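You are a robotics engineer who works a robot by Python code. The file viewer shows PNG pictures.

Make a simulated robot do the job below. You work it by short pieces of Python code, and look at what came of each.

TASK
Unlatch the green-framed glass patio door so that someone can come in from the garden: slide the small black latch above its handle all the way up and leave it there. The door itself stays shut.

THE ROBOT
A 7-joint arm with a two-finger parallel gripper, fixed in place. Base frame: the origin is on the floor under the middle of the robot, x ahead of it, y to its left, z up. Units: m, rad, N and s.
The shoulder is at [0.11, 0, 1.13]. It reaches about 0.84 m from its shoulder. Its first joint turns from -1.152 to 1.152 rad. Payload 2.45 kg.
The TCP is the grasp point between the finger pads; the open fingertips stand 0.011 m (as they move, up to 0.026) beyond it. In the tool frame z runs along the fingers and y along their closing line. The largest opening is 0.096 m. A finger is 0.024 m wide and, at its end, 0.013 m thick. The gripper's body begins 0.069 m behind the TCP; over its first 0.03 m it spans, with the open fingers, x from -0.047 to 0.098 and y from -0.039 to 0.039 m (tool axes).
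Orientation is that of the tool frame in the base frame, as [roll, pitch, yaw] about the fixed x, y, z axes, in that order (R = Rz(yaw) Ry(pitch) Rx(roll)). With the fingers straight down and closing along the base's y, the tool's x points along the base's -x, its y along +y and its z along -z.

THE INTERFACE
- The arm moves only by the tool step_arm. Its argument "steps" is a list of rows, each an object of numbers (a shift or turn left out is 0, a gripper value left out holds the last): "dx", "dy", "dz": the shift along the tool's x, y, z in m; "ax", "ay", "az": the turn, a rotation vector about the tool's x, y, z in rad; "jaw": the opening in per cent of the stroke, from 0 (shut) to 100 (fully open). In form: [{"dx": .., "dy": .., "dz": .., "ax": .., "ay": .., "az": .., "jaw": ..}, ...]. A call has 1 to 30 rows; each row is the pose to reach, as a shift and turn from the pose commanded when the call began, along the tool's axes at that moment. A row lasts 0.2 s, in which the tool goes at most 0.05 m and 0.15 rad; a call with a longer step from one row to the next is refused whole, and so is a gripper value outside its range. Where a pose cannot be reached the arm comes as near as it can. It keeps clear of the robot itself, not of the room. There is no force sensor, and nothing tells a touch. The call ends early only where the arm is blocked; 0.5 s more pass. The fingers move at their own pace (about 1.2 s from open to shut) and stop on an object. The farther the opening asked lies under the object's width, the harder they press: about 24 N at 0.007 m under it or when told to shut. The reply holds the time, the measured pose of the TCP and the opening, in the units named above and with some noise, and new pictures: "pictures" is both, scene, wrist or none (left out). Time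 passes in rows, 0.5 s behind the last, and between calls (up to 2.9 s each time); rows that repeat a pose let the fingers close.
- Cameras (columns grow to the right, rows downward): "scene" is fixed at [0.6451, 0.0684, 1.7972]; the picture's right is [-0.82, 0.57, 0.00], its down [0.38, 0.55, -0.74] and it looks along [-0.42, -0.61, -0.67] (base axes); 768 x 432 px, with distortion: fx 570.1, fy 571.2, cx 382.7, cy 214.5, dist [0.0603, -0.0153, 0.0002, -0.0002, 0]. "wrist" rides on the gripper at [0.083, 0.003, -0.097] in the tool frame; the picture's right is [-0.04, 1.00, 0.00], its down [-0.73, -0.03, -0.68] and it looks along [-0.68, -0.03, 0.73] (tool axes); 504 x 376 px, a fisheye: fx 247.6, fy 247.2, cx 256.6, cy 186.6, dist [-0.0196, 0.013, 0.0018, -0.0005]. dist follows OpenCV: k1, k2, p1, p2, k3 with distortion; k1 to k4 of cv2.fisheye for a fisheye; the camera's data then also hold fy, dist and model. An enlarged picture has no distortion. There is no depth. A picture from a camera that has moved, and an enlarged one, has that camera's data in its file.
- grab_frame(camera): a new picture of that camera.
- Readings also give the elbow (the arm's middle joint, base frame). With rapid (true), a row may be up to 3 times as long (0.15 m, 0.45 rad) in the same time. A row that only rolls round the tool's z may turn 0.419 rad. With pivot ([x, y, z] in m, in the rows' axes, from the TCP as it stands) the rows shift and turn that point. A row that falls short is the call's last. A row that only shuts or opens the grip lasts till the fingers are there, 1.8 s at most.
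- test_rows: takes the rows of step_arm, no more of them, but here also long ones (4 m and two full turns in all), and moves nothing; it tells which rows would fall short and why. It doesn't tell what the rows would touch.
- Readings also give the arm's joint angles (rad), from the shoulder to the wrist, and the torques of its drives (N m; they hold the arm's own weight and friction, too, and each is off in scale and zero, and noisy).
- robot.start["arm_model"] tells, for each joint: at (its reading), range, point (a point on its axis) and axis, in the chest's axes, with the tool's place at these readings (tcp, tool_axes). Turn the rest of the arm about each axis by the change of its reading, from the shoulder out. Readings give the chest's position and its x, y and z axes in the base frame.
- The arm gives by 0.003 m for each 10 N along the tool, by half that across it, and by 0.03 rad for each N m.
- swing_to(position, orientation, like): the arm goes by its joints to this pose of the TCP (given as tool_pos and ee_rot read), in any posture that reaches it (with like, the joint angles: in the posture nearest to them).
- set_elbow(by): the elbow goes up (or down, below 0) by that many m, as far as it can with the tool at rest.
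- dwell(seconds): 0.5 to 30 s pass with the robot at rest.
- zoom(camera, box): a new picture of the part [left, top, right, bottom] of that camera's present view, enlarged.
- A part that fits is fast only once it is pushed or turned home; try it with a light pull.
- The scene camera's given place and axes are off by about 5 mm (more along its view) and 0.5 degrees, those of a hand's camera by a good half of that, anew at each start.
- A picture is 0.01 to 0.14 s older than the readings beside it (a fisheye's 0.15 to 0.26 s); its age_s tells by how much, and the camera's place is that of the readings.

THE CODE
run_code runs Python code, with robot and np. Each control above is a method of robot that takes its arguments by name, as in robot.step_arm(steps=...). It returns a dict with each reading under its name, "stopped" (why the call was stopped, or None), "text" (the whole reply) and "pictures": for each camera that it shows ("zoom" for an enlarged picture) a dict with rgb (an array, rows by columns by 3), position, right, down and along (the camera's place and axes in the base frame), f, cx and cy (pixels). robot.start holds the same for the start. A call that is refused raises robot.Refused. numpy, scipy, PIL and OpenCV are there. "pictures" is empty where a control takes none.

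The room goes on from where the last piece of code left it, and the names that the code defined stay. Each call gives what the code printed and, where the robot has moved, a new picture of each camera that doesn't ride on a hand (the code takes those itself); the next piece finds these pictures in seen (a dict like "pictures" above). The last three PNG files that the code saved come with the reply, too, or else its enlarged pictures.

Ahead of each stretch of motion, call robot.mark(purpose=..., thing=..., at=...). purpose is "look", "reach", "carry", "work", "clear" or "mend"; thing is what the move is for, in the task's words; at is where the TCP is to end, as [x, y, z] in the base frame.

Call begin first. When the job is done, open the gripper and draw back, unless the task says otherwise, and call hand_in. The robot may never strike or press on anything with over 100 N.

Request:
begin()

```text
The code runs in /workdir/runs/start0.
t: 0.0
tool_pos: [0.2501, -0.2401, 1.3582]
ee_rot: [-3.14, 0.0, 3.14]
gripper_width: 0.0959
joint angles: [0.859, -0.072, -0.164, 1.318, -0.012, 1.894, -1.026]
joint torques: [0.0, -3.86, -0.05, -3.92, 0.04, -0.03, -0.01]
elbow: [0.1102, -0.0054, 1.4532]
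chest position: [0.1104, -0.0002, 1.1303]
chest axes: [[1.0, 0.0002, 0.0], [-0.0002, 1.0, 0.0], [0.0, 0.0, 1.0]]
at 0 s; pictures: scene
```

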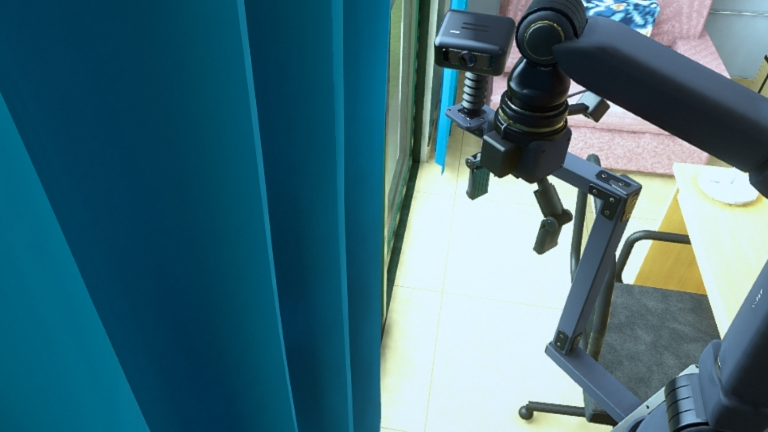

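```python
from PIL import Image
print(robot.start.keys())
for k,v in robot.start.items():
    if k not in ('pictures',): print(k, v)
r=robot.grab_frame(camera='wrist')
w=r['pictures']['wrist']
print({k:v for k,v in w.items() if k!='rgb'})
Image.fromarray(w['rgb']).resize((1008,752),Image.LANCZOS).save('w0.png')
r=robot.grab_frame(camera='scene')
s=r['pictures']['scene']
print({k:v for k,v in s.items() if k!='rgb'})
Image.fromarray(s['rgb']).resize((1536,864),Image.LANCZOS).save('s0.png')
```

```text
dict_keys(['stopped', 'text', 't', 'tool_pos', 'ee_rot', 'gripper_width', 'joint angles', 'joint torques', 'elbow', 'chest position', 'chest axes', 'pictures', 'arm_model'])
stopped None
text t: 0.0
tool_pos: [0.2501, -0.2401, 1.3582]
ee_rot: [-3.14, 0.0, 3.14]
gripper_width: 0.0959
joint angles: [0.859, -0.072, -0.164, 1.318, -0.012, 1.894, -1.026]
joint torques: [0.0, -3.86, -0.05, -3.92, 0.04, -0.03, -0.01]
elbow: [0.1102, -0.0054, 1.4532]
chest position: [0.1104, -0.0002, 1.1303]
chest axes: [[1.0, 0.0002, 0.0], [-0.0002, 1.0, 0.0], [0.0, 0.0, 1.0]]
t 0.0
tool_pos [0.2501, -0.2401, 1.3582]
ee_rot [-3.14, 0.0, 3.14]
gripper_width 0.0959
joint angles [0.859, -0.072, -0.164, 1.318, -0.012, 1.894, -1.026]
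joint torques [0.0, -3.86, -0.05, -3.92, 0.04, -0.03, -0.01]
elbow [0.1102, -0.0054, 1.4532]
chest position [0.1104, -0.0002, 1.1303]
chest axes [[1.0, 0.0002, 0.0], [-0.0002, 1.0, 0.0], [0.0, 0.0, 1.0]]
arm_model {'at': [0.8594, -0.07086, -0.16336, 1.3186, -0.01204, 1.89281, -1.02625], 'range': [[-1.11701, 1.11701], [-1.46608, 2.05949], [-2.56563, 2.56563], [0.03491, 2.56563], [-2.86234, 2.86234], [-2.00713, 2.00713], [-3.00197, 3.00197]], 'point': [[0.0, 0.0, -0.116], [0.0, 0.0, 0.0], [-0.0045, 0.0052, 0.0965], [-0.0005, -0.0064, 0.3235], [0.0415, -0.0763, 0.38], [0.141, -0.2405, 0.4441], [0.141, -0.2405, 0.3791]], 'axis': [[0.0, 0.0, -1.0], [0.7574, 0.6529, 0.0], [-0.0462, 0.0536, 0.9975], [0.8533, 0.5214, 0.0115], [0.4915, -0.8113, 0.3165], [0.8553, 0.5182, 0.0002], [0.0001, 0.0001, -1.0]], 'slides': [False, False, False, False, False, False, False], 'tcp': [0.141, -0.2405, 0.2275], 'tool_axes': [[-1.0, -0.0002, -0.0001], [-0.0002, 1.0, 0.0001], [0.0001, 0.0001, -1.0]]}
{'position': array([ 0.1693, -0.2364,  1.4553]), 'right': array([4.010e-02, 9.992e-01, 7.000e-04]), 'down': array([ 0.7332, -0.0299,  0.6794]), 'along': array([ 0.6788, -0.0268, -0.7338]), 'f': 247.6, 'cx': 256.6, 'cy': 186.6, 'fy': 247.2, 'dist': array([-0.0196,  0.013 ,  0.0018, -0.0005]), 'model': 'fisheye', 'age_s': 0.192}
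{'position': array([0.6451, 0.0684, 1.7972]), 'right': array([-0.8225,  0.5687,  0.    ]), 'down': array([ 0.382 ,  0.5526, -0.7408]), 'along': array([-0.4213, -0.6093, -0.6718]), 'f': 570.1, 'cx': 382.7, 'cy': 214.5, 'fy': 571.2, 'dist': array([ 0.0603, -0.0153,  0.0002, -0.0002,  0.    ]), 'model': 'radial', 'age_s': 0.11}
at 0 s; pictures: w0.png, s0.png
```

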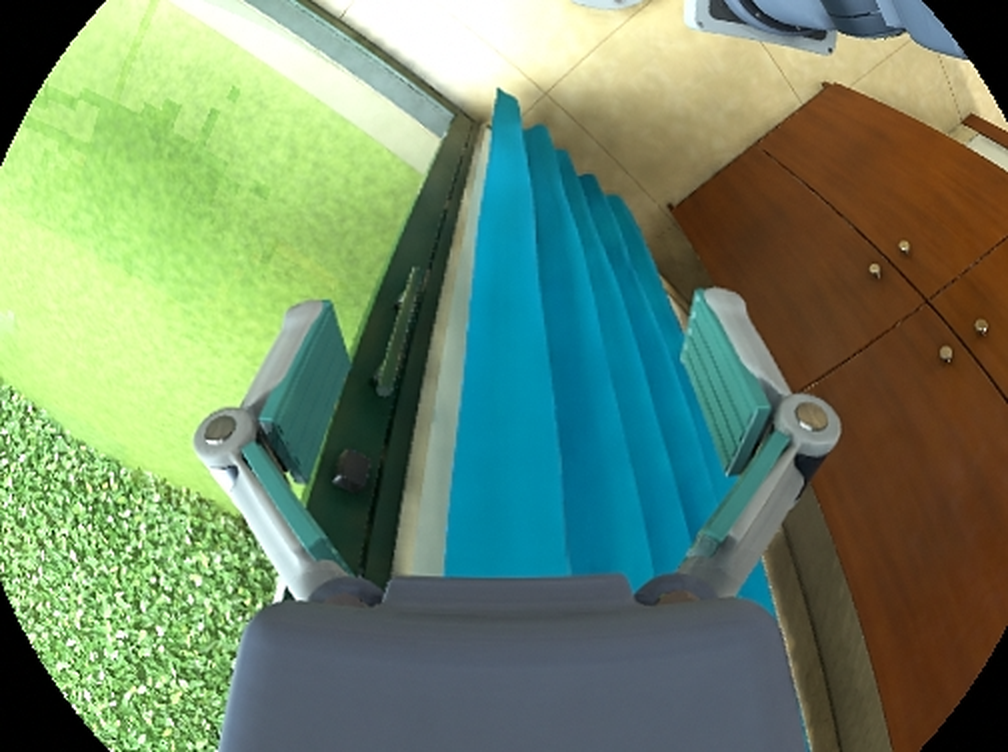

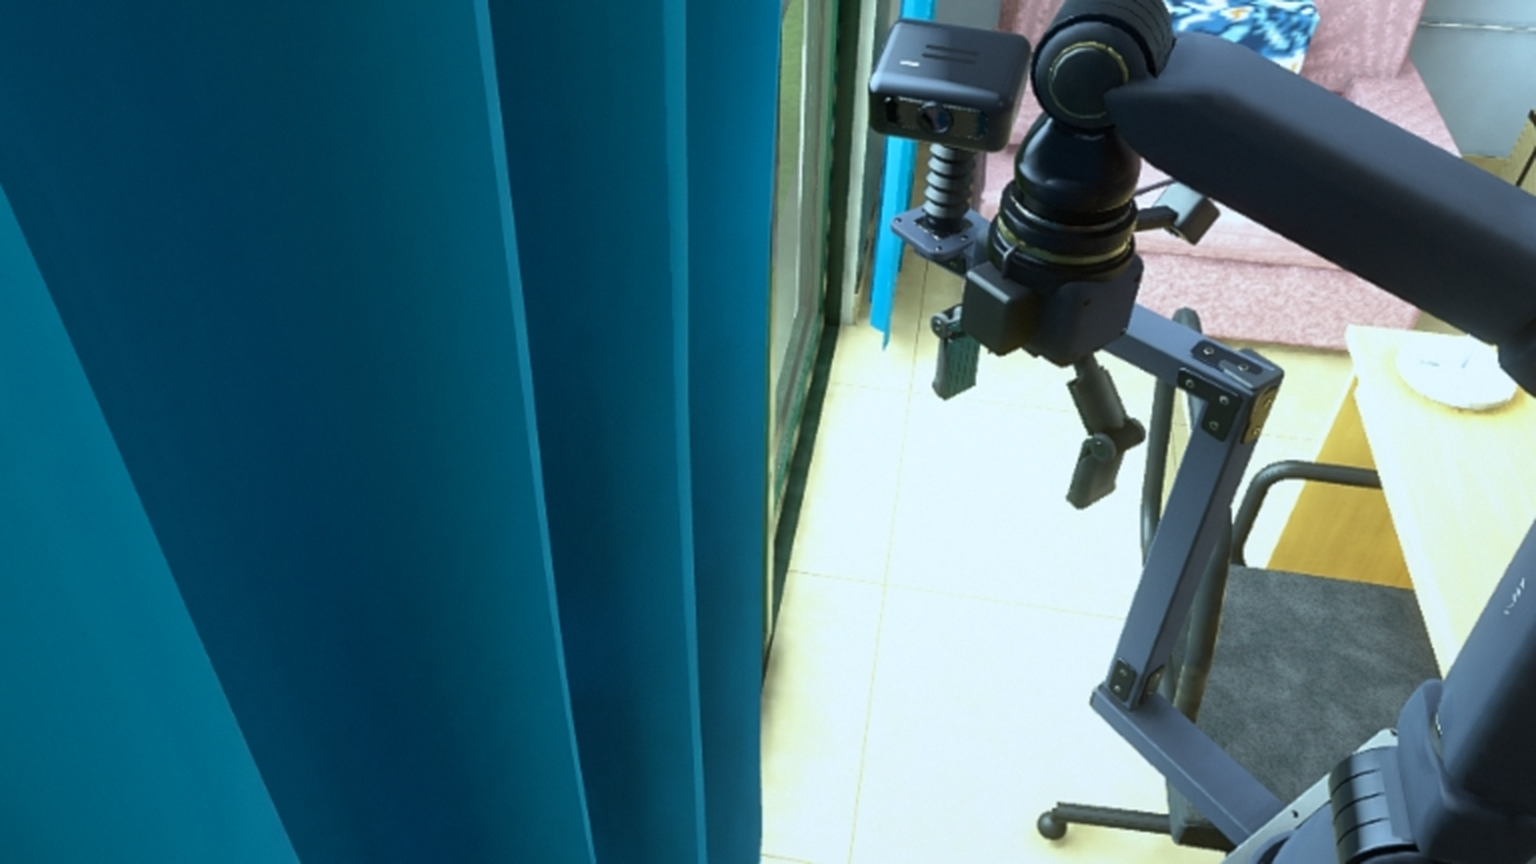

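```python
import cv2
from scipy.spatial.transform import Rotation as Rot
def ray(p,u,v):
    m=p.get('model')
    K=np.array([[p['f'],0,p['cx']],[0,p.get('fy',p['f']),p['cy']],[0,0,1]])
    pt=np.array([[[u,v]]],float)
    if m=='fisheye': x,y=cv2.fisheye.undistortPoints(pt,K,np.array(p['dist'],float))[0,0]
    elif m=='radial': x,y=cv2.undistortPoints(pt,K,np.array(p['dist'],float))[0,0]
    else: x,y=(u-p['cx'])/p['f'],(v-p['cy'])/p.get('fy',p['f'])
    d=x*np.array(p['right'])+y*np.array(p['down'])+np.array(p['along'])
    return d/np.linalg.norm(d)
def proj(p,X):
    X=np.atleast_2d(X)-np.array(p['position'])
    c=np.stack([X@np.array(p['right']),X@np.array(p['down']),X@np.array(p['along'])],1)
    m=p.get('model')
    K=np.array([[p['f'],0,p['cx']],[0,p.get('fy',p['f']),p['cy']],[0,0,1]])
    if m=='fisheye':
        r=np.hypot(c[:,0],c[:,1]); th=np.arctan2(r,c[:,2]); k=p['dist']
        td=th*(1+k[0]*th**2+k[1]*th**4+k[2]*th**6+k[3]*th**8)
        return np.stack([K[0,0]*td*c[:,0]/r+K[0,2],K[1,1]*td*c[:,1]/r+K[1,2]],1)
    if m=='radial':
        return cv2.projectPoints(c,np.zeros(3),np.zeros(3),K,np.array(p['dist'],float))[0][:,0]
    return np.stack([K[0,0]*c[:,0]/c[:,2]+K[0,2],K[1,1]*c[:,1]/c[:,2]+K[1,2]],1)
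w0=w; s0=s
z1=robot.zoom(camera='wrist',box=[135,195,225,275])['pictures']['zoom']
z2=robot.zoom(camera='wrist',box=[140,110,260,220])['pictures']['zoom']
z3=robot.zoom(camera='wrist',box=[170,10,310,110])['pictures']['zoom']
for i,z in enumerate([z1,z2,z3]):
    print(z['rgb'].shape,{k:v for k,v in z.items() if k!='rgb'})
    Image.fromarray(z['rgb']).save(f'z{i}.png')
```

```text
(504, 504, 3) {'position': array([ 0.1693, -0.2364,  1.4553]), 'right': array([4.010e-02, 9.992e-01, 7.000e-04]), 'down': array([ 0.7332, -0.0299,  0.6794]), 'along': array([ 0.6788, -0.0268, -0.7338]), 'f': 1151.1, 'cx': 651.4, 'cy': -5.0, 'age_s': 0.192}
(504, 504, 3) {'position': array([ 0.1693, -0.2364,  1.4553]), 'right': array([4.010e-02, 9.992e-01, 7.000e-04]), 'down': array([ 0.7332, -0.0299,  0.6794]), 'along': array([ 0.6788, -0.0268, -0.7338]), 'f': 923.8, 'cx': 490.7, 'cy': 345.0, 'age_s': 0.192}
(504, 504, 3) {'position': array([ 0.1693, -0.2364,  1.4553]), 'right': array([4.010e-02, 9.992e-01, 7.000e-04]), 'down': array([ 0.7332, -0.0299,  0.6794]), 'along': array([ 0.6788, -0.0268, -0.7338]), 'f': 696.3, 'cx': 315.7, 'cy': 686.3, 'age_s': 0.192}
at 0 s; pictures: z0.png, z1.png, z2.png
```

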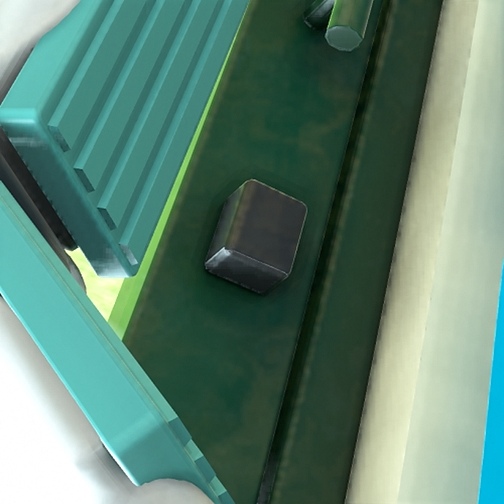

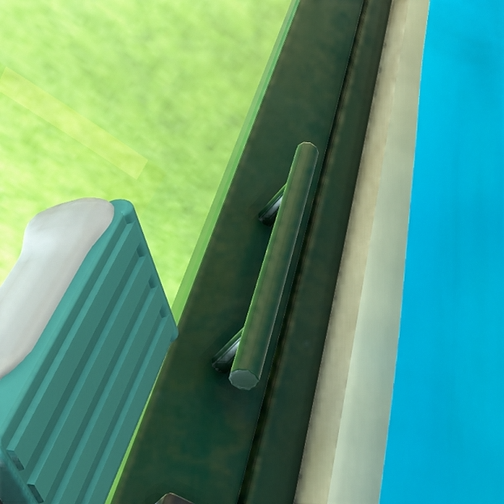

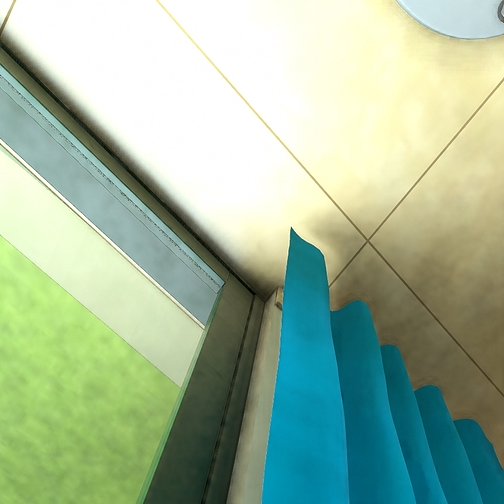

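```python
np.set_printoptions(precision=4,suppress=True)
def onz(p,u,v,z=0):
    d=ray(p,u,v); o=np.array(p['position']); return o+d*(z-o[2])/d[2]
print('door foot wrist')
for uv in [(0,43),(100,143),(200,240),(262,298)]: print(onz(z3,*uv))
print('tiles'); 
for uv in [(160,0),(368,240),(504,395),(504,80),(331,287)]: print(onz(z3,*uv))
print('curtain foot')
for uv in [(291,227),(322,252),(357,300),(392,345),(430,386),(468,419)]: print(onz(z3,*uv,0.03))
print('scene door foot')
for uv in [(838,328),(800,520),(765,680)]: print(onz(s0,uv[0]/2,uv[1]/2))
print('scene tiles')
for uv in [(885,582),(790,572),(1120,617),(850,860),(925,260)]: print(onz(s0,uv[0]/2,uv[1]/2))
print('latch',ray(z1,255,235)); print('handle',ray(z2,244,378),ray(z2,308,146))
```

```text
door foot wrist
[ 0.1514 -0.7197  0.    ]
[ 0.2778 -0.5967  0.    ]
[ 0.4209 -0.4525  0.    ]
[ 0.5183 -0.3504  0.    ]
tiles
[ 0.1145 -0.4653  0.    ]
[ 0.433  -0.1525  0.    ]
[0.7168 0.1295 0.    ]
[0.2255 0.0595 0.    ]
[ 0.5051 -0.2205  0.    ]
curtain foot
[ 0.4029 -0.2877  0.03  ]
[ 0.4425 -0.2353  0.03  ]
[ 0.5214 -0.1735  0.03  ]
[ 0.6019 -0.1063  0.03  ]
[ 0.6818 -0.028   0.03  ]
[0.7513 0.0549 0.03  ]
scene door foot
[-0.8588 -1.775   0.    ]
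[-0.3776 -1.2794  0.    ]
[-0.0818 -0.9841  0.    ]
scene tiles
[-0.4189 -1.0411  0.    ]
[-0.2748 -1.1728  0.    ]
[-0.7442 -0.71    0.    ]
[ 0.0031 -0.6149  0.    ]
[-1.2482 -1.8853  0.    ]
latch [ 0.7587 -0.3498 -0.5495]
handle [ 0.6704 -0.2846 -0.6853] [ 0.4923 -0.2092 -0.8449]
at 0 s; pictures: none, as the robot has not moved
```

```python
T=np.array([1,1,0])/2**.5; N=np.array([-1,1,0])/2**.5
def az(d): return np.degrees(np.arctan2(d[1],d[0]))
print('curtain edge az from wrist')
for uv in [(498,90),(490,150),(470,320),(455,450),(443,572)]:
    d=ray(w0,uv[0]/2,uv[1]/2); print(uv,az(d),d)
print('curtain silhouette from scene')
for uv in [(781,5),(772,200),(765,450),(760,800)]:
    d=ray(s0,uv[0]/2,uv[1]/2); print(uv,az(d),d)
for uv in [(1100,695),(1290,850),(1245,385),(935,230),(950,85)]:
    d=ray(s0,uv[0]/2,uv[1]/2); print(uv,az(d),[onz(s0,uv[0]/2,uv[1]/2,z) for z in (0.9,1.0,1.1,1.2,1.3,1.4,1.5)])
za=robot.zoom(camera='scene',box=[420,0,700,280])['pictures']['zoom']
zb=robot.zoom(camera='scene',box=[520,200,768,432])['pictures']['zoom']
Image.fromarray(za['rgb']).save('za.png');Image.fromarray(zb['rgb']).save('zb.png')
zc=robot.zoom(camera='wrist',box=[260,0,504,120])['pictures']['zoom']
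Image.fromarray(zc['rgb']).save('zc.png')
```

```text
curtain edge az from wrist
(498, 90) -11.823907386580478 [ 0.1688 -0.0353 -0.985 ]
(490, 150) -11.109935411559976 [ 0.287  -0.0564 -0.9563]
(470, 320) -10.582736695254733 [ 0.5901 -0.1103 -0.7997]
(455, 450) -10.795799293706548 [ 0.7745 -0.1477 -0.6151]
(443, 572) -10.947599135264596 [ 0.899  -0.1739 -0.402 ]
curtain silhouette from scene
(781, 5) -125.44887301710536 [-0.5378 -0.7554 -0.3743]
(772, 200) -125.039477168887 [-0.4927 -0.7026 -0.5135]
(765, 450) -124.63441486719417 [-0.4139 -0.5992 -0.6853]
(760, 800) -124.1522768146596 [-0.2799 -0.4127 -0.8668]
(1100, 695) -151.0977516105864 [array([ 0.0357, -0.2681,  0.9   ]), array([ 0.1036, -0.2306,  1.    ]), array([ 0.1715, -0.1931,  1.1   ]), array([ 0.2394, -0.1556,  1.2   ]), array([ 0.3074, -0.1181,  1.3   ]), array([ 0.3753, -0.0806,  1.4   ]), array([ 0.4432, -0.0431,  1.5   ])]
(1290, 850) -166.8944538946819 [array([ 0.0201, -0.0771,  0.9   ]), array([ 0.0897, -0.0609,  1.    ]), array([ 0.1594, -0.0447,  1.1   ]), array([ 0.2291, -0.0285,  1.2   ]), array([ 0.2987, -0.0122,  1.3   ]), array([0.3684, 0.004 , 1.4   ]), array([0.4381, 0.0202, 1.5   ])]
(1245, 385) -153.18434692076568 [array([-0.4403, -0.4802,  0.9   ]), array([-0.3193, -0.4191,  1.    ]), array([-0.1983, -0.3579,  1.1   ]), array([-0.0773, -0.2968,  1.2   ]), array([ 0.0436, -0.2356,  1.3   ]), array([ 0.1646, -0.1745,  1.4   ]), array([ 0.2856, -0.1133,  1.5   ])]
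(935, 230) -134.47409803548098 [array([-0.362 , -0.9573,  0.9   ]), array([-0.2497, -0.843 ,  1.    ]), array([-0.1375, -0.7287,  1.1   ]), array([-0.0252, -0.6143,  1.2   ]), array([ 0.087, -0.5  ,  1.3  ]), array([ 0.1993, -0.3857,  1.4   ]), array([ 0.3115, -0.2714,  1.5   ])]
(950, 85) -134.35368734892728 [array([-0.686 , -1.2931,  0.9   ]), array([-0.5377, -1.1414,  1.    ]), array([-0.3893, -0.9896,  1.1   ]), array([-0.2409, -0.8379,  1.2   ]), array([-0.0926, -0.6861,  1.3   ]), array([ 0.0558, -0.5344,  1.4   ]), array([ 0.2042, -0.3826,  1.5   ])]
at 0 s; pictures: za.png, zb.png, zc.png
```

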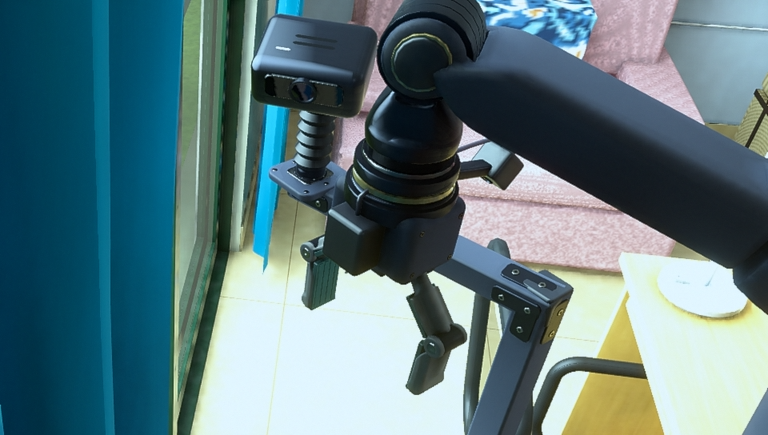

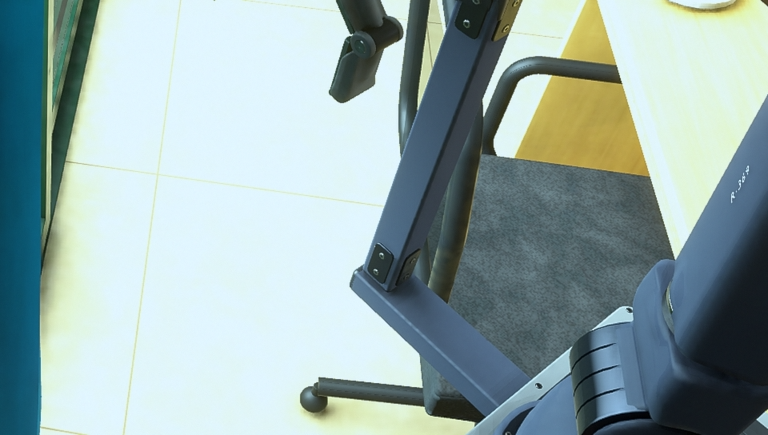

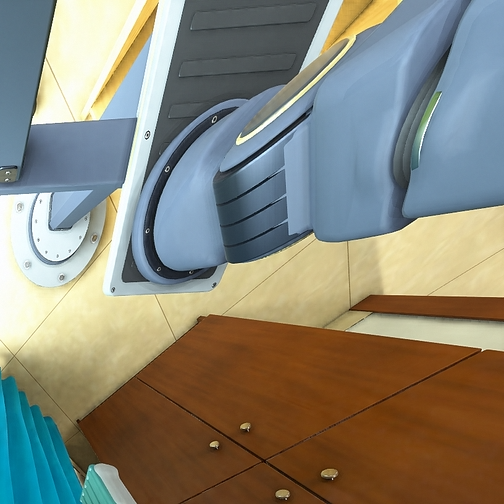

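```python
zd=robot.zoom(camera='wrist',box=[130,0,380,60])['pictures']['zoom']
Image.fromarray(zd['rgb']).resize((1008,1008),Image.LANCZOS).save('zd.png')
print({k:v for k,v in zd.items() if k!='rgb'},zd['rgb'].shape)
print({k:v for k,v in zc.items() if k!='rgb'})
print(onz(zc,55,230,0.01))
```

```text
{'position': array([ 0.1693, -0.2364,  1.4553]), 'right': array([0.0401, 0.9992, 0.0007]), 'down': array([ 0.7332, -0.0299,  0.6794]), 'along': array([ 0.6788, -0.0268, -0.7338]), 'f': 349.3, 'cx': 255.9, 'cy': 539.5, 'age_s': 0.192} (504, 504, 3)
{'position': array([ 0.1693, -0.2364,  1.4553]), 'right': array([0.0401, 0.9992, 0.0007]), 'down': array([ 0.7332, -0.0299,  0.6794]), 'along': array([ 0.6788, -0.0268, -0.7338]), 'f': 236.6, 'cx': -3.5, 'cy': 507.1, 'age_s': 0.192}
[0.0086 0.0048 0.01  ]
at 0 s; pictures: zd.png
```

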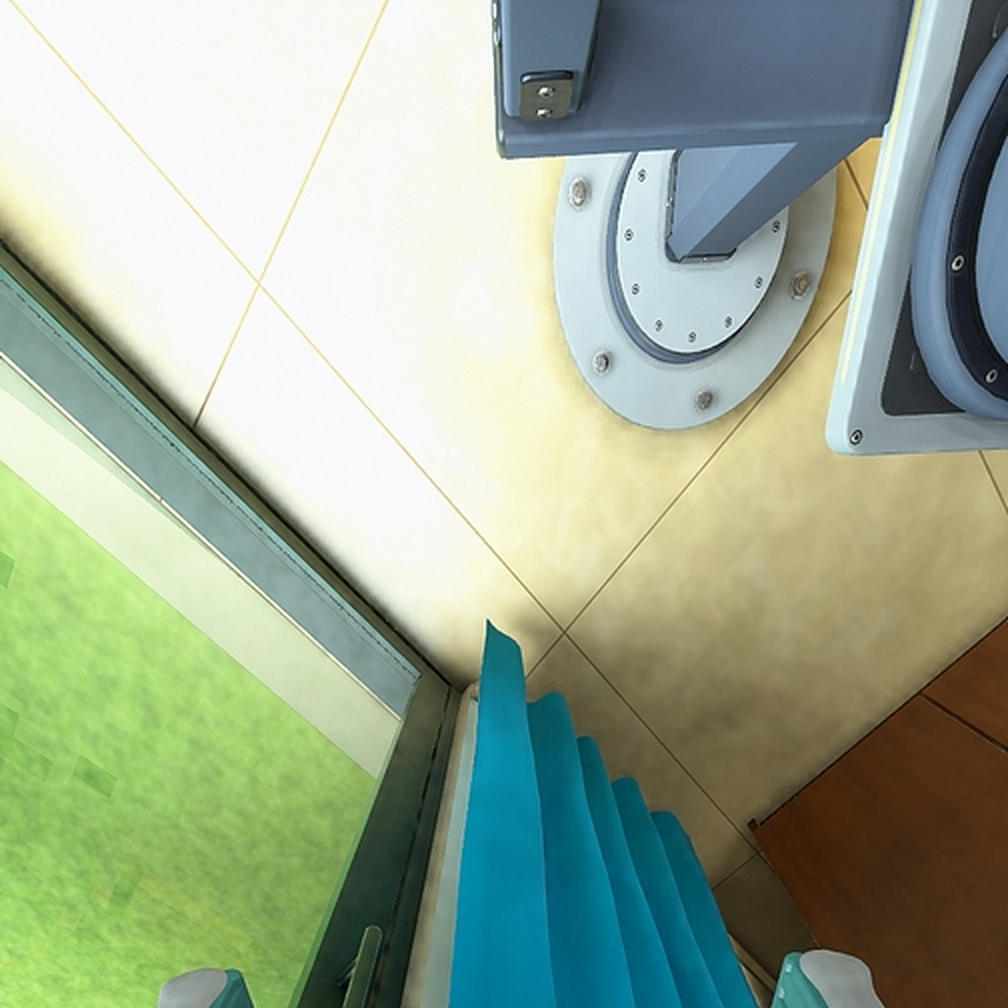

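```python
def tri(obs):
    A=np.zeros((3,3));b=np.zeros(3)
    for o,d in obs:
        M=np.eye(3)-np.outer(d,d);A+=M;b+=M@o
    X=np.linalg.solve(A,b)
    return X,[np.linalg.norm(np.cross(X-o,d)) for o,d in obs]
def ob(p,u,v): return (np.array(p['position']),ray(p,u,v))
print(tri([ob(zd,545/2,100/2),ob(zb,379,262)]))
print(tri([ob(zd,502/2,152/2),ob(zb,352,285)]))
P,_=tri([ob(zd,545/2,100/2),ob(zb,379,262)])
o,d=ob(za,522,320); tt=np.linalg.norm((P-o)[:2])/np.linalg.norm(d[:2]); top=o+tt*d; print('post top',top)
o,d=ob(za,530,275); tt=np.linalg.norm((P-o)[:2]+[-.015,0])/np.linalg.norm(d[:2]); top=o+tt*d; print('post top',top)
pl=onz(za,305,178,top[2]+0.005);print('plate',pl)
o,d=ob(za,305,92); tt=(np.linalg.norm((pl-o)[:2])-0.03)/np.linalg.norm(d[:2]); print('cam',o+tt*d)
am=robot.start['arm_model']; C0=np.array(robot.start['chest position'])
def fk(q,pts=False):
    Rm=np.eye(3);p=np.zeros(3);out=[]
    for i in range(7):
        a=np.array(am['axis'][i]);a/=np.linalg.norm(a);c=np.array(am['point'][i])
        out.append((Rm@c+p+C0,Rm@a))
        Ri=Rot.from_rotvec(a*(q[i]-am['at'][i])).as_matrix()
        p=Rm@(c-Ri@c)+p;Rm=Rm@Ri
    X=Rm@np.array(am['tcp'])+p+C0; Rt=Rm@np.array(am['tool_axes']).T
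    return (X,Rt,out) if pts else (X,Rt)
print(fk(am['at']))
```

```text
(array([ 0.0815, -0.2241,  1.0114]), [np.float64(0.00541330543464652), np.float64(0.005413305434646527)])
(array([ 0.0829, -0.2409,  0.9573]), [np.float64(0.005278396338290443), np.float64(0.005278396338290566)])
post top [ 0.083  -0.2268  1.3016]
post top [ 0.0738 -0.2381  1.3382]
plate [ 0.1348 -0.4493  1.3432]
cam [ 0.1618 -0.4338  1.4449]
(array([ 0.2514, -0.2407,  1.3578]), array([[-1.    , -0.0002,  0.0001],
       [-0.0002,  1.    ,  0.0001],
       [-0.0001,  0.0001, -1.    ]]))
at 0 s; pictures: none, as the robot has not moved
```

```python
rng=np.array(am['range'])
def jac(q):
    X,Rt,o=fk(q,True)
    return np.array([np.r_[np.cross(a,X-c),a] for c,a in o]).T,X,Rt
def ik(q,Xd,Rd,it=30):
    q=np.array(q,float)
    for _ in range(it):
        J,X,Rt=jac(q); e=np.r_[Xd-X,Rot.from_matrix(Rd@Rt.T).as_rotvec()]
        if np.linalg.norm(e)<1e-5: break
        W=np.ones(7)
        for k in range(4):
            Jw=J*W; dq=W*(Jw.T@np.linalg.solve(Jw@Jw.T+1e-6*np.eye(6),e))
            bad=((q+dq>rng[:,1]-.02)&(dq>0))|((q+dq<rng[:,0]+.02)&(dq<0))
            if not (bad&(W>0.01)).any(): break
            W[bad]=0.001
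        q=np.clip(q+dq,rng[:,0],rng[:,1])
    return q,np.linalg.norm(e)
def Rtool(a,pitch=0,roll=0):
    # roll 0: camera on top; pitch>0: fingers point down
    a,pitch,roll=np.radians([a,pitch,roll])
    z=np.array([np.cos(a)*np.cos(pitch),np.sin(a)*np.cos(pitch),-np.sin(pitch)])
    y=np.array([np.sin(a),-np.cos(a),0]);x=np.cross(y,z)
    return np.stack([x,y,z],1)@Rot.from_rotvec([0,0,roll]).as_matrix()
def pose(r): return np.array(r['tool_pos']),Rot.from_euler('xyz',r['ee_rot']).as_matrix()
Xc=np.array([0.25,-0.24,1.358]); Rc=np.diag([-1.,1,-1])
def rows(path,X0,R0,jaws=None):
    out=[]
    for i,(X,R) in enumerate(path):
        d=R0.T@(X-X0); v=Rot.from_matrix(R0.T@R).as_rotvec()
        row=dict(dx=float(d[0]),dy=float(d[1]),dz=float(d[2]),ax=float(v[0]),ay=float(v[1]),az=float(v[2]))
        if jaws is not None: row['jaw']=float(jaws[i])
        out.append(row)
    return out
for roll in (0,90,-90,180):
    Rd=Rtool(-15,0,roll); Xd=np.array([0.40,-0.357,1.21])
    v=Rot.from_matrix(Rc.T@Rd).as_rotvec(); q=np.array(am['at'])
    n=25
    path=[(Xc+(Xd-Xc)*s_,Rc@Rot.from_rotvec(v*s_).as_matrix()) for s_ in np.linspace(0,1,n+1)[1:]]
    for X,R in path: q,e=ik(q,X,R)
    print(roll,'xaxis',Rd[:,0],'angle',np.linalg.norm(v),'q',q,e,'elbow',fk(q,True)[2][3][0])
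    print(robot.test_rows(steps=rows(path,Xc,Rc))['text'])
```

```text
0 xaxis [0. 0. 1.] angle 2.956737656854967 q [-0.7531 -1.3721 -1.3938  2.2384 -2.7748  0.1318 -1.6735] 1.5675958577156907e-09 elbow [-0.1007 -0.2357  1.1987]
every row is in reach
90 xaxis [-0.2588 -0.9659  0.    ] angle 1.9504410117065312 q [-0.7475 -1.3403 -1.4111  2.2387  0.1168 -0.1239 -2.9783] 5.430032712346838e-10 elbow [-0.1003 -0.233   1.2082]
would fall short: row 23 (row 23: the arm would meet the robot's body; short by 0.009 m and 0.07 rad; another posture of the arm reaches the last pose)
-90 xaxis [0.2588 0.9659 0.    ] angle 2.251589431211452 q [ 1.0603  0.2797 -0.2792  2.2383  2.0267  1.3366 -0.972 ] 5.5103431965144175e-06 elbow [ 0.1597 -0.104   1.4328]
every row is in reach
180 xaxis [-0. -0. -1.] angle 1.5878342379621206 q [ 0.9024  0.297  -0.4581  2.2384  2.0425  1.3825 -2.5193] 1.1853789526372893e-10 elbow [ 0.174  -0.1006  1.4313]
every row is in reach
at 0 s; pictures: scene
```

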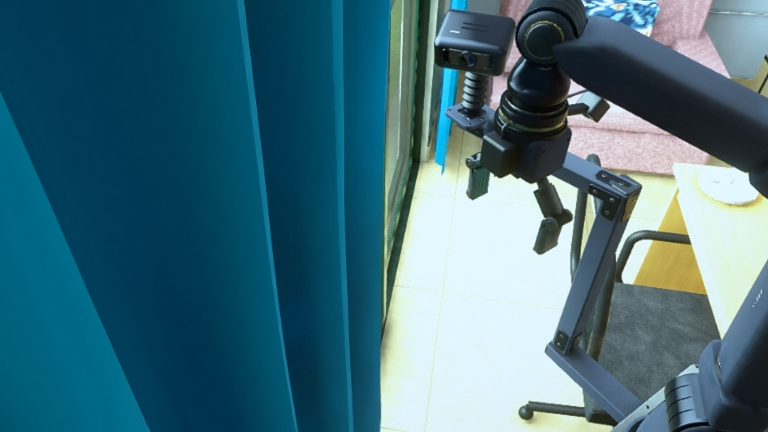

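```python
def segd(p,a,b):
    a=np.array(a,float);b=np.array(b,float);t=np.clip((p-a)@(b-a)/((b-a)@(b-a)),0,1);return np.linalg.norm(p-a-t*(b-a))
curt=[(0.398,-0.284),(0.4425,-0.2353),(0.46,-0.20),(0.5214,-0.1735),(0.6019,-0.1063),(0.6818,-0.028)]
def spheres(X,R,wd):
    L=[((0,s_*(wd/2+.007),0.014),.014) for s_ in(1,-1)]+[((0,s_*(wd/2+.016),-.028),.015) for s_ in(1,-1)]
    L+=[((0,0,-.095),.048),((0,0,-.15),.045),((0,0,-.217),.052),((.088,0,-.10),.03),((-.04,0,-.10),.03)]
    return [(X+R@np.array(c),r_) for c,r_ in L]
def clear(X,R,wd,q=None):
    S=spheres(X,R,wd)
    if q is not None:
        o=fk(q,True)[2]; S+=[(o[3][0]+(o[5][0]-o[3][0])*k,.05) for k in (0,.25,.5,.75)]
    c=min(segd(p[:2],curt[i],curt[i+1])-r_ for p,r_ in S for i in range(len(curt)-1))
    d=min((0.87-(p[0]-p[1]))/2**.5-r_ for p,r_ in S)
    b=min(min(segd(p,(.066,-.228,.97),(.066,-.228,1.32))-.022,segd(p,(.066,-.228,1.32),(.135,-.45,1.33))-.022,np.linalg.norm(p-[.14,-.45,1.45])-.06)-r_ for p,r_ in S)
    return c,d,b
q0=np.array(am['at'])
X1=np.array([0.390,-0.356,1.205]); R1=Rtool(-15)
q1,e=ik([1.0,0.28,-0.3,2.24,2.03,1.35,0.6],X1,R1); print(q1,e)
def profile(n,ramp=3):
    v=np.minimum(1,np.minimum((np.arange(n)+1)/(ramp+1),(n-np.arange(n))/(ramp+1)));return np.cumsum(v)/v.sum()
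def mk(c1,c2,n=30,ex=1.0):
    ss=np.linspace(0,1,201)
    Rs=[fk(q0+(q1-q0)*s_)[1] for s_ in ss]
    cum=np.r_[0,np.cumsum([Rot.from_matrix(Rs[i].T@Rs[i+1]).magnitude() for i in range(200)])]
    path=[];jw=[]
    for u in profile(n):
        s_=np.interp(min(1,u*ex)*cum[-1],cum,ss)
        X=(1-u)**3*Xc+3*u*(1-u)**2*c1+3*u*u*(1-u)*c2+u**3*X1
        path.append((X,fk(q0+(q1-q0)*s_)[1])); jw.append(100*max(0,1-u/0.45))
    return path,jw,cum[-1]
c1=np.array([0.28,-0.29,1.29]);c2=np.array([0.345,-0.36,1.215])
path,jw,tot=mk(c1,c2); print(tot)
q=q0.copy()
for (X,R),j in zip(path,jw):
    q,e=ik(q,X,R); print(X,np.round(clear(X,R,j*.00096,q),3),np.round(q,2),round(e,4))
print(robot.test_rows(steps=rows(path,Xc,Rc,jw))['text'])
```

```text
[ 1.0428  0.2897 -0.3331  2.2553  2.0112  1.3778  0.5907] 1.8862522374161934e-06
3.363438688047241
[ 0.2508 -0.2414  1.3561] [0.086 0.208 0.107] [ 0.87 -0.07 -0.18  1.32  0.01  1.9  -1.02] 0.0
[ 0.2526 -0.2442  1.3523] [0.085 0.203 0.1  ] [ 0.89 -0.05 -0.2   1.31  0.06  1.9  -1.01] 0.0
[ 0.2553 -0.2485  1.3466] [0.084 0.196 0.09 ] [ 0.91 -0.02 -0.23  1.31  0.14  1.92 -0.99] 0.0
[ 0.2592 -0.2543  1.339 ] [0.085 0.186 0.079] [ 0.94  0.03 -0.26  1.31  0.23  1.93 -0.95] 0.0
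[ 0.2633 -0.2602  1.3314] [0.089 0.176 0.064] [ 0.98  0.07 -0.29  1.31  0.33  1.95 -0.91] 0.0
[ 0.2677 -0.2662  1.3238] [0.094 0.167 0.038] [ 1.01  0.11 -0.32  1.32  0.41  1.96 -0.86] 0.0
[ 0.2722 -0.2723  1.3162] [0.101 0.159 0.014] [ 1.03  0.15 -0.34  1.33  0.5   1.97 -0.81] 0.0
[ 0.277  -0.2783  1.3087] [ 0.095  0.151 -0.009] [ 1.06  0.18 -0.36  1.35  0.58  1.98 -0.75] 0.0
[ 0.2819 -0.2843  1.3013] [ 0.087  0.144 -0.03 ] [ 1.1   0.22 -0.35  1.36  0.65  1.98 -0.68] 0.0
[ 0.287  -0.2902  1.2939] [ 0.081  0.138 -0.046] [ 1.1   0.25 -0.39  1.39  0.73  1.99 -0.62] 0.0002
[ 0.2923 -0.2961  1.2868] [ 0.075  0.132 -0.054] [ 1.1   0.28 -0.42  1.41  0.81  1.99 -0.56] 0.0001
[ 0.2976 -0.3019  1.2797] [ 0.071  0.128 -0.053] [ 1.1   0.32 -0.45  1.44  0.88  1.99 -0.49] 0.0
[ 0.3031 -0.3075  1.2729] [ 0.068  0.124 -0.043] [ 1.1   0.34 -0.48  1.47  0.95  1.99 -0.43] 0.0
[ 0.3087 -0.313   1.2662] [ 0.065  0.122 -0.028] [ 1.09  0.37 -0.5   1.51  1.02  1.98 -0.36] 0.0
[ 0.3144 -0.3182  1.2598] [ 0.061  0.12  -0.041] [ 1.09  0.39 -0.51  1.55  1.09  1.97 -0.29] 0.0
[ 0.3201 -0.3233  1.2535] [ 0.058  0.119 -0.054] [ 1.09  0.41 -0.53  1.59  1.16  1.95 -0.22] 0.0
[ 0.3259 -0.3281  1.2476] [ 0.056  0.118 -0.054] [ 1.09  0.42 -0.53  1.63  1.22  1.93 -0.15] 0.0
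[ 0.3317 -0.3326  1.2419] [ 0.055  0.119 -0.042] [ 1.09  0.43 -0.53  1.68  1.28  1.91 -0.08] 0.0
[ 0.3375 -0.3368  1.2366] [ 0.053  0.115 -0.028] [ 1.09  0.44 -0.53  1.73  1.34  1.88 -0.01] 0.0
[ 0.3433 -0.3407  1.2315] [ 0.051  0.107 -0.023] [ 1.09  0.44 -0.52  1.78  1.41  1.85  0.06] 0.0
[ 0.349  -0.3442  1.2268] [ 0.05   0.099 -0.016] [ 1.08  0.44 -0.52  1.84  1.47  1.81  0.13] 0.0
[ 0.3548 -0.3473  1.2225] [ 0.049  0.092 -0.008] [ 1.07  0.43 -0.52  1.89  1.53  1.77  0.2 ] 0.0
[ 0.3605 -0.35    1.2186] [0.049 0.085 0.   ] [ 1.06  0.42 -0.51  1.95  1.6   1.73  0.27] 0.0
[ 0.3661 -0.3523  1.2151] [0.05  0.079 0.008] [ 1.05  0.41 -0.5   2.    1.66  1.68  0.33] 0.0
[ 0.3716 -0.354   1.212 ] [0.051 0.073 0.017] [ 1.03  0.39 -0.49  2.06  1.73  1.63  0.4 ] 0.0
[ 0.377  -0.3553  1.2094] [0.052 0.068 0.024] [ 1.01  0.37 -0.48  2.12  1.81  1.57  0.46] 0.0
[ 0.3823 -0.356   1.2073] [0.051 0.064 0.03 ] [ 0.99  0.35 -0.47  2.18  1.89  1.51  0.52] 0.0
[ 0.3862 -0.3562  1.206 ] [0.047 0.061 0.035] [ 0.97  0.33 -0.46  2.22  1.95  1.46  0.56] 0.0
[ 0.3887 -0.3561  1.2053] [0.045 0.059 0.039] [ 0.95  0.31 -0.45  2.24  2.    1.43  0.59] 0.0
[ 0.39  -0.356  1.205] [0.043 0.058 0.041] [ 0.94  0.3  -0.44  2.26  2.02  1.41  0.61] 0.0
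would fall short: row 9, 10, 11, 12, 13, 14, 15, 16, 17, 18, 19, 20, 21, 22, 23, 24, 25, 26, 27, 28, 29, 30 (row 9: the arm would meet the robot's body; short by 0.01 m and 0.122 rad; another posture of the arm reaches the last pose)
at 0 s; pictures: scene
```

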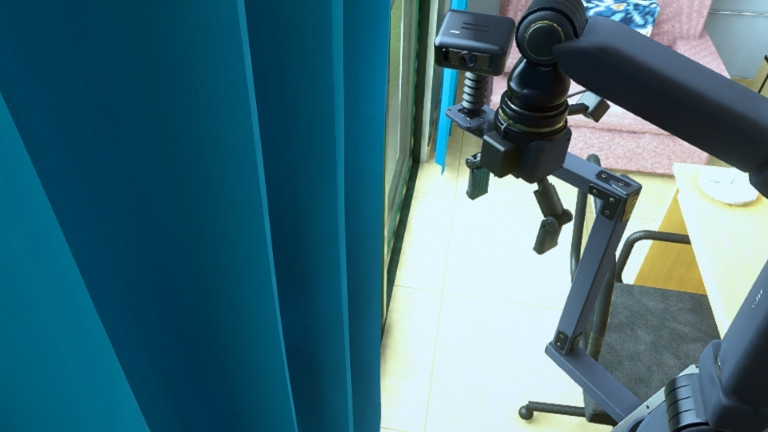

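```python
from scipy.optimize import minimize
def bez(P,u):
    from math import comb
    n=len(P)-1; return sum(comb(n,i)*u**i*(1-u)**(n-i)*np.array(P[i],float) for i in range(n+1))
X1=np.array([0.395,-0.357,1.205])
W0=Xc-0.217*Rc[:,2]; W1=X1-0.217*R1[:,2]
def curve(p,u):
    a0=p[6]*100
    W=bez([W0,W0+(W1-W0)/3+p[0:3]*.3,W0+(W1-W0)*2/3+p[3:6]*.3,W1],u)
    E=bez([(a0,90,a0-180),(p[7]*100,p[8]*100,p[9]*100),(p[10]*100,p[11]*100,p[12]*100),(-15,0,0)],u)
    R=Rtool(*E); return W+0.217*R[:,2],R
us=np.linspace(0,1,21)
def cost(p,show=False):
    P=[curve(p,u) for u in us]
    rot=np.array([Rot.from_matrix(P[i][1].T@P[i+1][1]).magnitude() for i in range(20)])
    ln=np.array([np.linalg.norm(P[i][0]-P[i+1][0]) for i in range(20)])
    cl=np.array([clear(X,R,.096*max(0,1-u/.5)) for (X,R),u in zip(P,us)])
    if show: print(rot.sum(),ln.sum(),cl.min(0))
    return (rot**2).sum()*20/10+(ln**2).sum()*20*6+3000*(np.maximum(0,0.042-cl)**2).sum()
p0=np.array([0,0,0,0,0,0,-.15,-.15,.6,-1.3,-.15,.3,-.65])
res=minimize(cost,p0,method='L-BFGS-B',options=dict(maxiter=60)); pp=res.x; print(pp); cost(pp,True)
ss=np.linspace(0,1,201); PP=[curve(pp,u) for u in ss]
cum=np.r_[0,np.cumsum([Rot.from_matrix(PP[i][1].T@PP[i+1][1]).magnitude() for i in range(200)])]
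uu=[np.interp(u*cum[-1],cum,ss) for u in profile(30,2)]
path=[curve(pp,u) for u in uu]; jw=[100*max(0,1-u/.4) for u in uu]
q=q0.copy()
for (X,R),j in zip(path,jw):
    q,e=ik(q,X,R); print(X,np.round(clear(X,R,j*.00096,q),3),np.round(q,2),round(e,4))
print(robot.test_rows(steps=rows(path,Xc,Rc,jw))['text'])
```

```text
[-0.3099 -0.2529  0.1954 -0.0037  0.4942  0.1717  0.1557  0.0779  0.5082
 -1.1307 -0.6147  0.3554 -0.7896]
3.9148420206646173 0.2451097386482446 [0.0407 0.0538 0.0409]
[ 0.2511 -0.242   1.3556] [0.086 0.208 0.106] [ 0.87 -0.08 -0.17  1.33  0.01  1.88 -1.  ] 0.0
[ 0.2536 -0.2455  1.3511] [0.086 0.205 0.098] [ 0.89 -0.08 -0.19  1.35  0.06  1.85 -0.94] 0.0
[ 0.2581 -0.2496  1.3449] [0.087 0.2   0.09 ] [ 0.91 -0.08 -0.21  1.38  0.13  1.8  -0.85] 0.0
[ 0.2632 -0.253   1.3392] [0.089 0.196 0.084] [ 0.92 -0.09 -0.22  1.42  0.19  1.76 -0.75] 0.0
[ 0.2688 -0.2559  1.3339] [0.092 0.192 0.082] [ 0.94 -0.1  -0.24  1.46  0.24  1.71 -0.64] 0.0
[ 0.2749 -0.2587  1.3289] [0.094 0.19  0.084] [ 0.95 -0.11 -0.24  1.5   0.3   1.66 -0.54] 0.0
[ 0.2813 -0.2615  1.3239] [0.089 0.188 0.088] [ 0.97 -0.12 -0.24  1.54  0.34  1.6  -0.43] 0.0
[ 0.2878 -0.2646  1.3191] [0.08  0.186 0.09 ] [ 0.98 -0.13 -0.25  1.58  0.39  1.54 -0.33] 0.0
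[ 0.2943 -0.2679  1.3143] [0.072 0.185 0.088] [ 0.99 -0.15 -0.24  1.63  0.43  1.47 -0.22] 0.0
[ 0.3007 -0.2716  1.3094] [0.065 0.185 0.087] [ 1.   -0.16 -0.24  1.68  0.47  1.4  -0.12] 0.0
[ 0.3069 -0.2757  1.3044] [0.06  0.178 0.087] [ 1.01 -0.18 -0.23  1.73  0.5   1.32 -0.02] 0.0
[ 0.3129 -0.2801  1.2994] [0.056 0.171 0.088] [ 1.02 -0.19 -0.22  1.78  0.54  1.24  0.08] 0.0
[ 0.3185 -0.285   1.2941] [0.051 0.163 0.091] [ 1.03 -0.2  -0.21  1.83  0.58  1.16  0.17] 0.0
[ 0.3238 -0.2901  1.2887] [0.047 0.155 0.09 ] [ 1.04 -0.22 -0.2   1.89  0.63  1.08  0.26] 0.0
[ 0.3286 -0.2956  1.2832] [0.043 0.147 0.081] [ 1.05 -0.23 -0.19  1.94  0.68  0.99  0.34] 0.0
[ 0.3332 -0.3012  1.2774] [0.042 0.139 0.072] [ 1.05 -0.23 -0.18  1.99  0.74  0.91  0.41] 0.0
[ 0.3375 -0.3071  1.2714] [0.042 0.131 0.064] [ 1.05 -0.24 -0.18  2.04  0.82  0.82  0.46] 0.0
[ 0.3416 -0.3131  1.2652] [0.043 0.123 0.057] [ 1.05 -0.24 -0.18  2.1   0.91  0.74  0.49] 0.0
[ 0.3457 -0.3192  1.2589] [0.044 0.116 0.051] [ 1.03 -0.23 -0.19  2.14  1.04  0.67  0.5 ] 0.0
[ 0.35   -0.3253  1.2524] [0.044 0.108 0.046] [ 1.01 -0.22 -0.21  2.19  1.2   0.61  0.47] 0.0
[ 0.3546 -0.3314  1.2459] [0.045 0.1   0.042] [ 0.98 -0.19 -0.23  2.23  1.39  0.58  0.4 ] 0.0
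[ 0.3597 -0.3371  1.2395] [0.046 0.093 0.041] [ 0.97 -0.16 -0.26  2.27  1.6   0.6   0.31] 0.0
[ 0.3653 -0.3425  1.2332] [0.042 0.085 0.041] [ 0.96 -0.12 -0.27  2.29  1.78  0.66  0.25] 0.0
[ 0.3713 -0.3471  1.2273] [0.041 0.078 0.04 ] [ 0.96 -0.06 -0.29  2.31  1.91  0.75  0.23] 0.0
[ 0.3773 -0.351   1.2218] [0.042 0.071 0.039] [ 0.96  0.01 -0.3   2.32  1.99  0.86  0.26] 0.0
[ 0.3831 -0.3539  1.2168] [0.041 0.064 0.038] [ 0.98  0.08 -0.32  2.32  2.04  0.99  0.32] 0.0
[ 0.3882 -0.3558  1.2124] [0.041 0.059 0.039] [ 1.    0.15 -0.32  2.3   2.05  1.12  0.4 ] 0.0
[ 0.3922 -0.3568  1.2085] [0.041 0.056 0.04 ] [ 1.02  0.22 -0.32  2.28  2.04  1.24  0.49] 0.0
[ 0.3942 -0.357   1.2061] [0.041 0.054 0.039] [ 1.04  0.27 -0.31  2.26  2.03  1.32  0.56] 0.0
[ 0.395 -0.357  1.205] [0.042 0.054 0.038] [ 1.05  0.29 -0.31  2.25  2.02  1.36  0.59] 0.0
would fall short: row 26, 27, 28, 29, 30 (row 26: the arm would meet the robot's body; short by 0.001 m and 0.471 rad; another posture of the arm reaches the last pose)
at 0 s; pictures: scene
```

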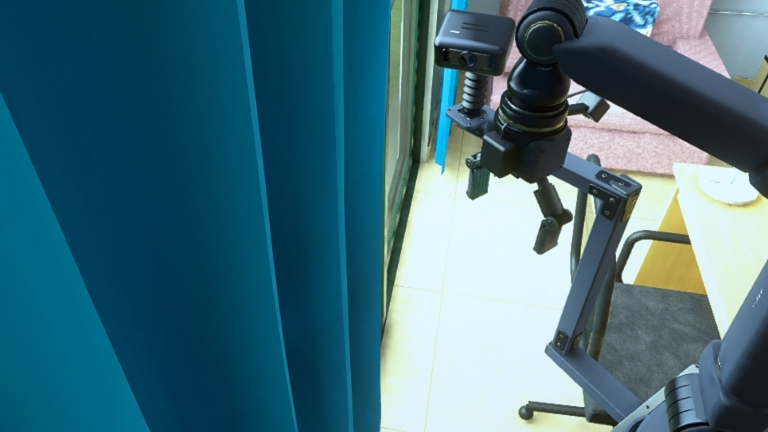

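```python
import time
def plan(X1_,E1,margin=0.036,p0=None):
    R1_=Rtool(*E1); W1=X1_-0.217*R1_[:,2]
    def curve(p,u):
        a0=p[6]*100
        W=bez([W0,W0+(W1-W0)/3+p[0:3]*.3,W0+(W1-W0)*2/3+p[3:6]*.3,W1],u)
        E=bez([(a0,90,a0-180),(p[7]*100,p[8]*100,p[9]*100),(p[10]*100,p[11]*100,p[12]*100),E1],u)
        R=Rtool(*E); return W+0.217*R[:,2],R
    def cost(p,show=False):
        P=[curve(p,u) for u in us]
        rot=np.array([Rot.from_matrix(P[i][1].T@P[i+1][1]).magnitude() for i in range(20)])
        ln=np.array([np.linalg.norm(P[i][0]-P[i+1][0]) for i in range(20)])
        cl=np.array([clear(X,R,.096*max(0,1-u/.4)) for (X,R),u in zip(P,us)])
        if show: print('rot,len,clear',rot.sum(),ln.sum(),cl.min(0))
        return (rot**2).sum()*20/10+(ln**2).sum()*20*6+3000*(np.maximum(0,margin-cl)**2).sum()
    p=minimize(cost,pp if p0 is None else p0,method='L-BFGS-B',options=dict(maxiter=30)).x; cost(p,True)
    PP=[curve(p,u) for u in ss]
    cum=np.r_[0,np.cumsum([Rot.from_matrix(PP[i][1].T@PP[i+1][1]).magnitude() for i in range(200)])]
    uu=[np.interp(u*cum[-1],cum,ss) for u in profile(30,2)]
    return [curve(p,u) for u in uu],[100*max(0,1-u/.4) for u in uu],p
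plans={}
for key,(X_,E_) in dict(a=([.405,-.36,1.21],(-15,0,0)),b=([.405,-.36,1.225],(-15,15,0)),c=([.405,-.355,1.225],(-20,15,0))).items():
    t0=time.time(); pa,ja,p_=plan(np.array(X_),E_); plans[key]=(pa,ja,p_)
    print(key,time.time()-t0,robot.test_rows(steps=rows(pa,Xc,Rc,ja))['text'])
```

```text
rot,len,clear 3.755109993462924 0.24936672554370412 [0.0354 0.0446 0.0351]
a 22.46714425086975 every row is in reach
rot,len,clear 3.6373410731891798 0.24070715828206923 [0.0351 0.045  0.0349]
b 18.495673656463623 every row is in reach
rot,len,clear 3.5920591906557022 0.24107798840403277 [0.0335 0.0486 0.0347]
c 17.917272329330444 would fall short: row 26, 27, 28, 29, 30 (row 26: the arm would meet the robot's body; short by 0.0 m and 0.192 rad; another posture of the arm reaches the last pose)
at 0 s; pictures: scene
```

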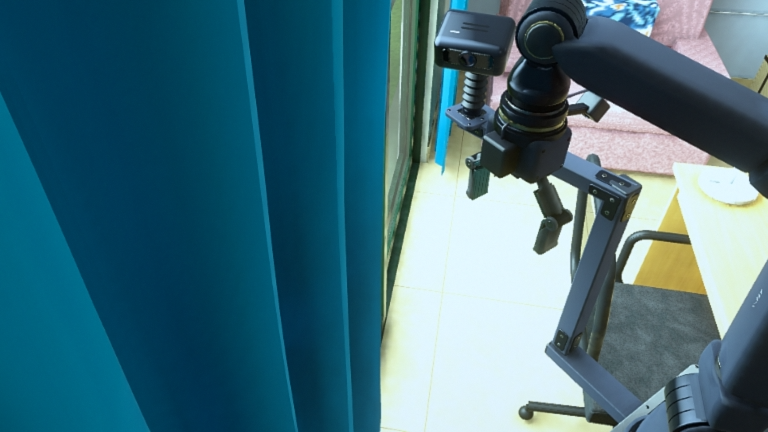

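```python
pa,ja,_=plans['a']
q=q0.copy()
for (X,R),j in zip(pa,ja):
    q,e=ik(q,X,R); print(X,round(j),np.round(clear(X,R,j*.00096,q),3),np.round(q,2))
for off in ([-.005,0,0],[-.01,0,0]):
    pb=[(X+np.array(off)*min(1,i/10),R) for i,(X,R) in enumerate(pa)]
    print(off,robot.test_rows(steps=rows(pb,Xc,Rc,ja))['text'])
pb=pa[1::2]+[(np.array([.455,-.372,1.20]),R1),(np.array([.455,-.372,1.26]),R1),(np.array([.41,-.36,1.25]),R1)]
print(robot.test_rows(steps=rows(pb,Xc,Rc))['text'])
print(max(Rot.from_matrix(pa[i][1].T@pa[i+1][1]).magnitude() for i in range(29)))
```

```text
[ 0.2511 -0.2423  1.3558] 97 [0.086 0.208 0.106] [ 0.87 -0.07 -0.17  1.33  0.01  1.88 -1.  ]
[ 0.2535 -0.2466  1.3517] 91 [0.085 0.203 0.099] [ 0.89 -0.06 -0.19  1.34  0.06  1.86 -0.95]
[ 0.2579 -0.2523  1.3462] 82 [0.086 0.196 0.091] [ 0.91 -0.06 -0.22  1.35  0.13  1.83 -0.86]
[ 0.2631 -0.2573  1.3412] 73 [0.087 0.19  0.086] [ 0.93 -0.05 -0.24  1.37  0.2   1.8  -0.77]
[ 0.2689 -0.2619  1.3365] 65 [0.089 0.184 0.083] [ 0.95 -0.05 -0.25  1.4   0.26  1.76 -0.68]
[ 0.2753 -0.2662  1.3322] 56 [0.092 0.18  0.084] [ 0.96 -0.05 -0.26  1.42  0.31  1.72 -0.58]
[ 0.282  -0.2704  1.3281] 47 [0.086 0.176 0.08 ] [ 0.97 -0.05 -0.27  1.46  0.37  1.68 -0.48]
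[ 0.2889 -0.2745  1.324 ] 39 [0.076 0.173 0.073] [ 0.98 -0.05 -0.28  1.49  0.42  1.63 -0.38]
[ 0.296  -0.2786  1.32  ] 30 [0.068 0.17  0.068] [ 0.99 -0.06 -0.28  1.53  0.46  1.57 -0.28]
[ 0.3031 -0.2828  1.316 ] 21 [0.061 0.168 0.064] [ 0.99 -0.07 -0.28  1.57  0.51  1.51 -0.18]
[ 0.3102 -0.2871  1.3119] 13 [0.056 0.167 0.061] [ 1.   -0.08 -0.28  1.62  0.55  1.45 -0.09]
[ 0.3171 -0.2915  1.3076] 4 [0.052 0.161 0.06 ] [ 1.   -0.09 -0.28  1.66  0.59  1.38  0.01]
[ 0.3238 -0.2959  1.3032] 0 [0.047 0.153 0.061] [ 1.01 -0.1  -0.27  1.71  0.64  1.3   0.1 ]
[ 0.3303 -0.3004  1.2986] 0 [0.042 0.144 0.062] [ 1.01 -0.11 -0.27  1.76  0.68  1.23  0.18]
[ 0.3365 -0.305   1.2937] 0 [0.038 0.135 0.065] [ 1.01 -0.12 -0.26  1.81  0.73  1.15  0.26]
[ 0.3425 -0.3096  1.2886] 0 [0.036 0.127 0.069] [ 1.02 -0.13 -0.26  1.86  0.79  1.08  0.33]
[ 0.3483 -0.3143  1.2833] 0 [0.036 0.119 0.065] [ 1.02 -0.14 -0.25  1.91  0.86  1.    0.39]
[ 0.3538 -0.3189  1.2777] 0 [0.037 0.111 0.057] [ 1.02 -0.14 -0.25  1.96  0.94  0.93  0.44]
[ 0.3592 -0.3235  1.2719] 0 [0.036 0.104 0.049] [ 1.01 -0.14 -0.25  2.01  1.04  0.87  0.47]
[ 0.3645 -0.3281  1.2658] 0 [0.036 0.096 0.043] [ 1.01 -0.13 -0.25  2.06  1.15  0.82  0.48]
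[ 0.3697 -0.3325  1.2595] 0 [0.037 0.089 0.038] [ 1.   -0.12 -0.26  2.11  1.29  0.79  0.46]
[ 0.375  -0.3369  1.2531] 0 [0.04  0.082 0.035] [ 0.99 -0.09 -0.27  2.15  1.44  0.78  0.44]
[ 0.3801 -0.341   1.2466] 0 [0.036 0.076 0.035] [ 0.98 -0.06 -0.28  2.18  1.59  0.8   0.41]
[ 0.3853 -0.345   1.2401] 0 [0.035 0.069 0.037] [ 0.98 -0.02 -0.28  2.21  1.72  0.84  0.39]
[ 0.3902 -0.3486  1.2337] 0 [0.035 0.063 0.038] [ 0.99  0.03 -0.29  2.23  1.84  0.92  0.39]
[ 0.3948 -0.352   1.2274] 0 [0.035 0.057 0.039] [ 0.99  0.09 -0.29  2.24  1.92  1.01  0.42]
[ 0.399  -0.355   1.2214] 0 [0.036 0.052 0.041] [ 1.01  0.15 -0.29  2.25  1.98  1.11  0.47]
[ 0.4024 -0.3576  1.2156] 0 [0.038 0.048 0.044] [ 1.03  0.22 -0.29  2.24  2.02  1.22  0.53]
[ 0.4042 -0.3592  1.2118] 0 [0.04  0.046 0.043] [ 1.04  0.27 -0.28  2.23  2.03  1.29  0.58]
[ 0.405 -0.36   1.21 ] 0 [0.041 0.045 0.043] [ 1.05  0.29 -0.27  2.22  2.04  1.33  0.6 ]
[-0.005, 0, 0] every row is in reach
[-0.01, 0, 0] every row is in reach
would fall short: row 15, 16 (row 15: the arm would meet the robot's body; short by 0.003 m and 0.07 rad; another posture of the arm reaches the last pose)
0.13415896102802524
at 0 s; pictures: scene
```

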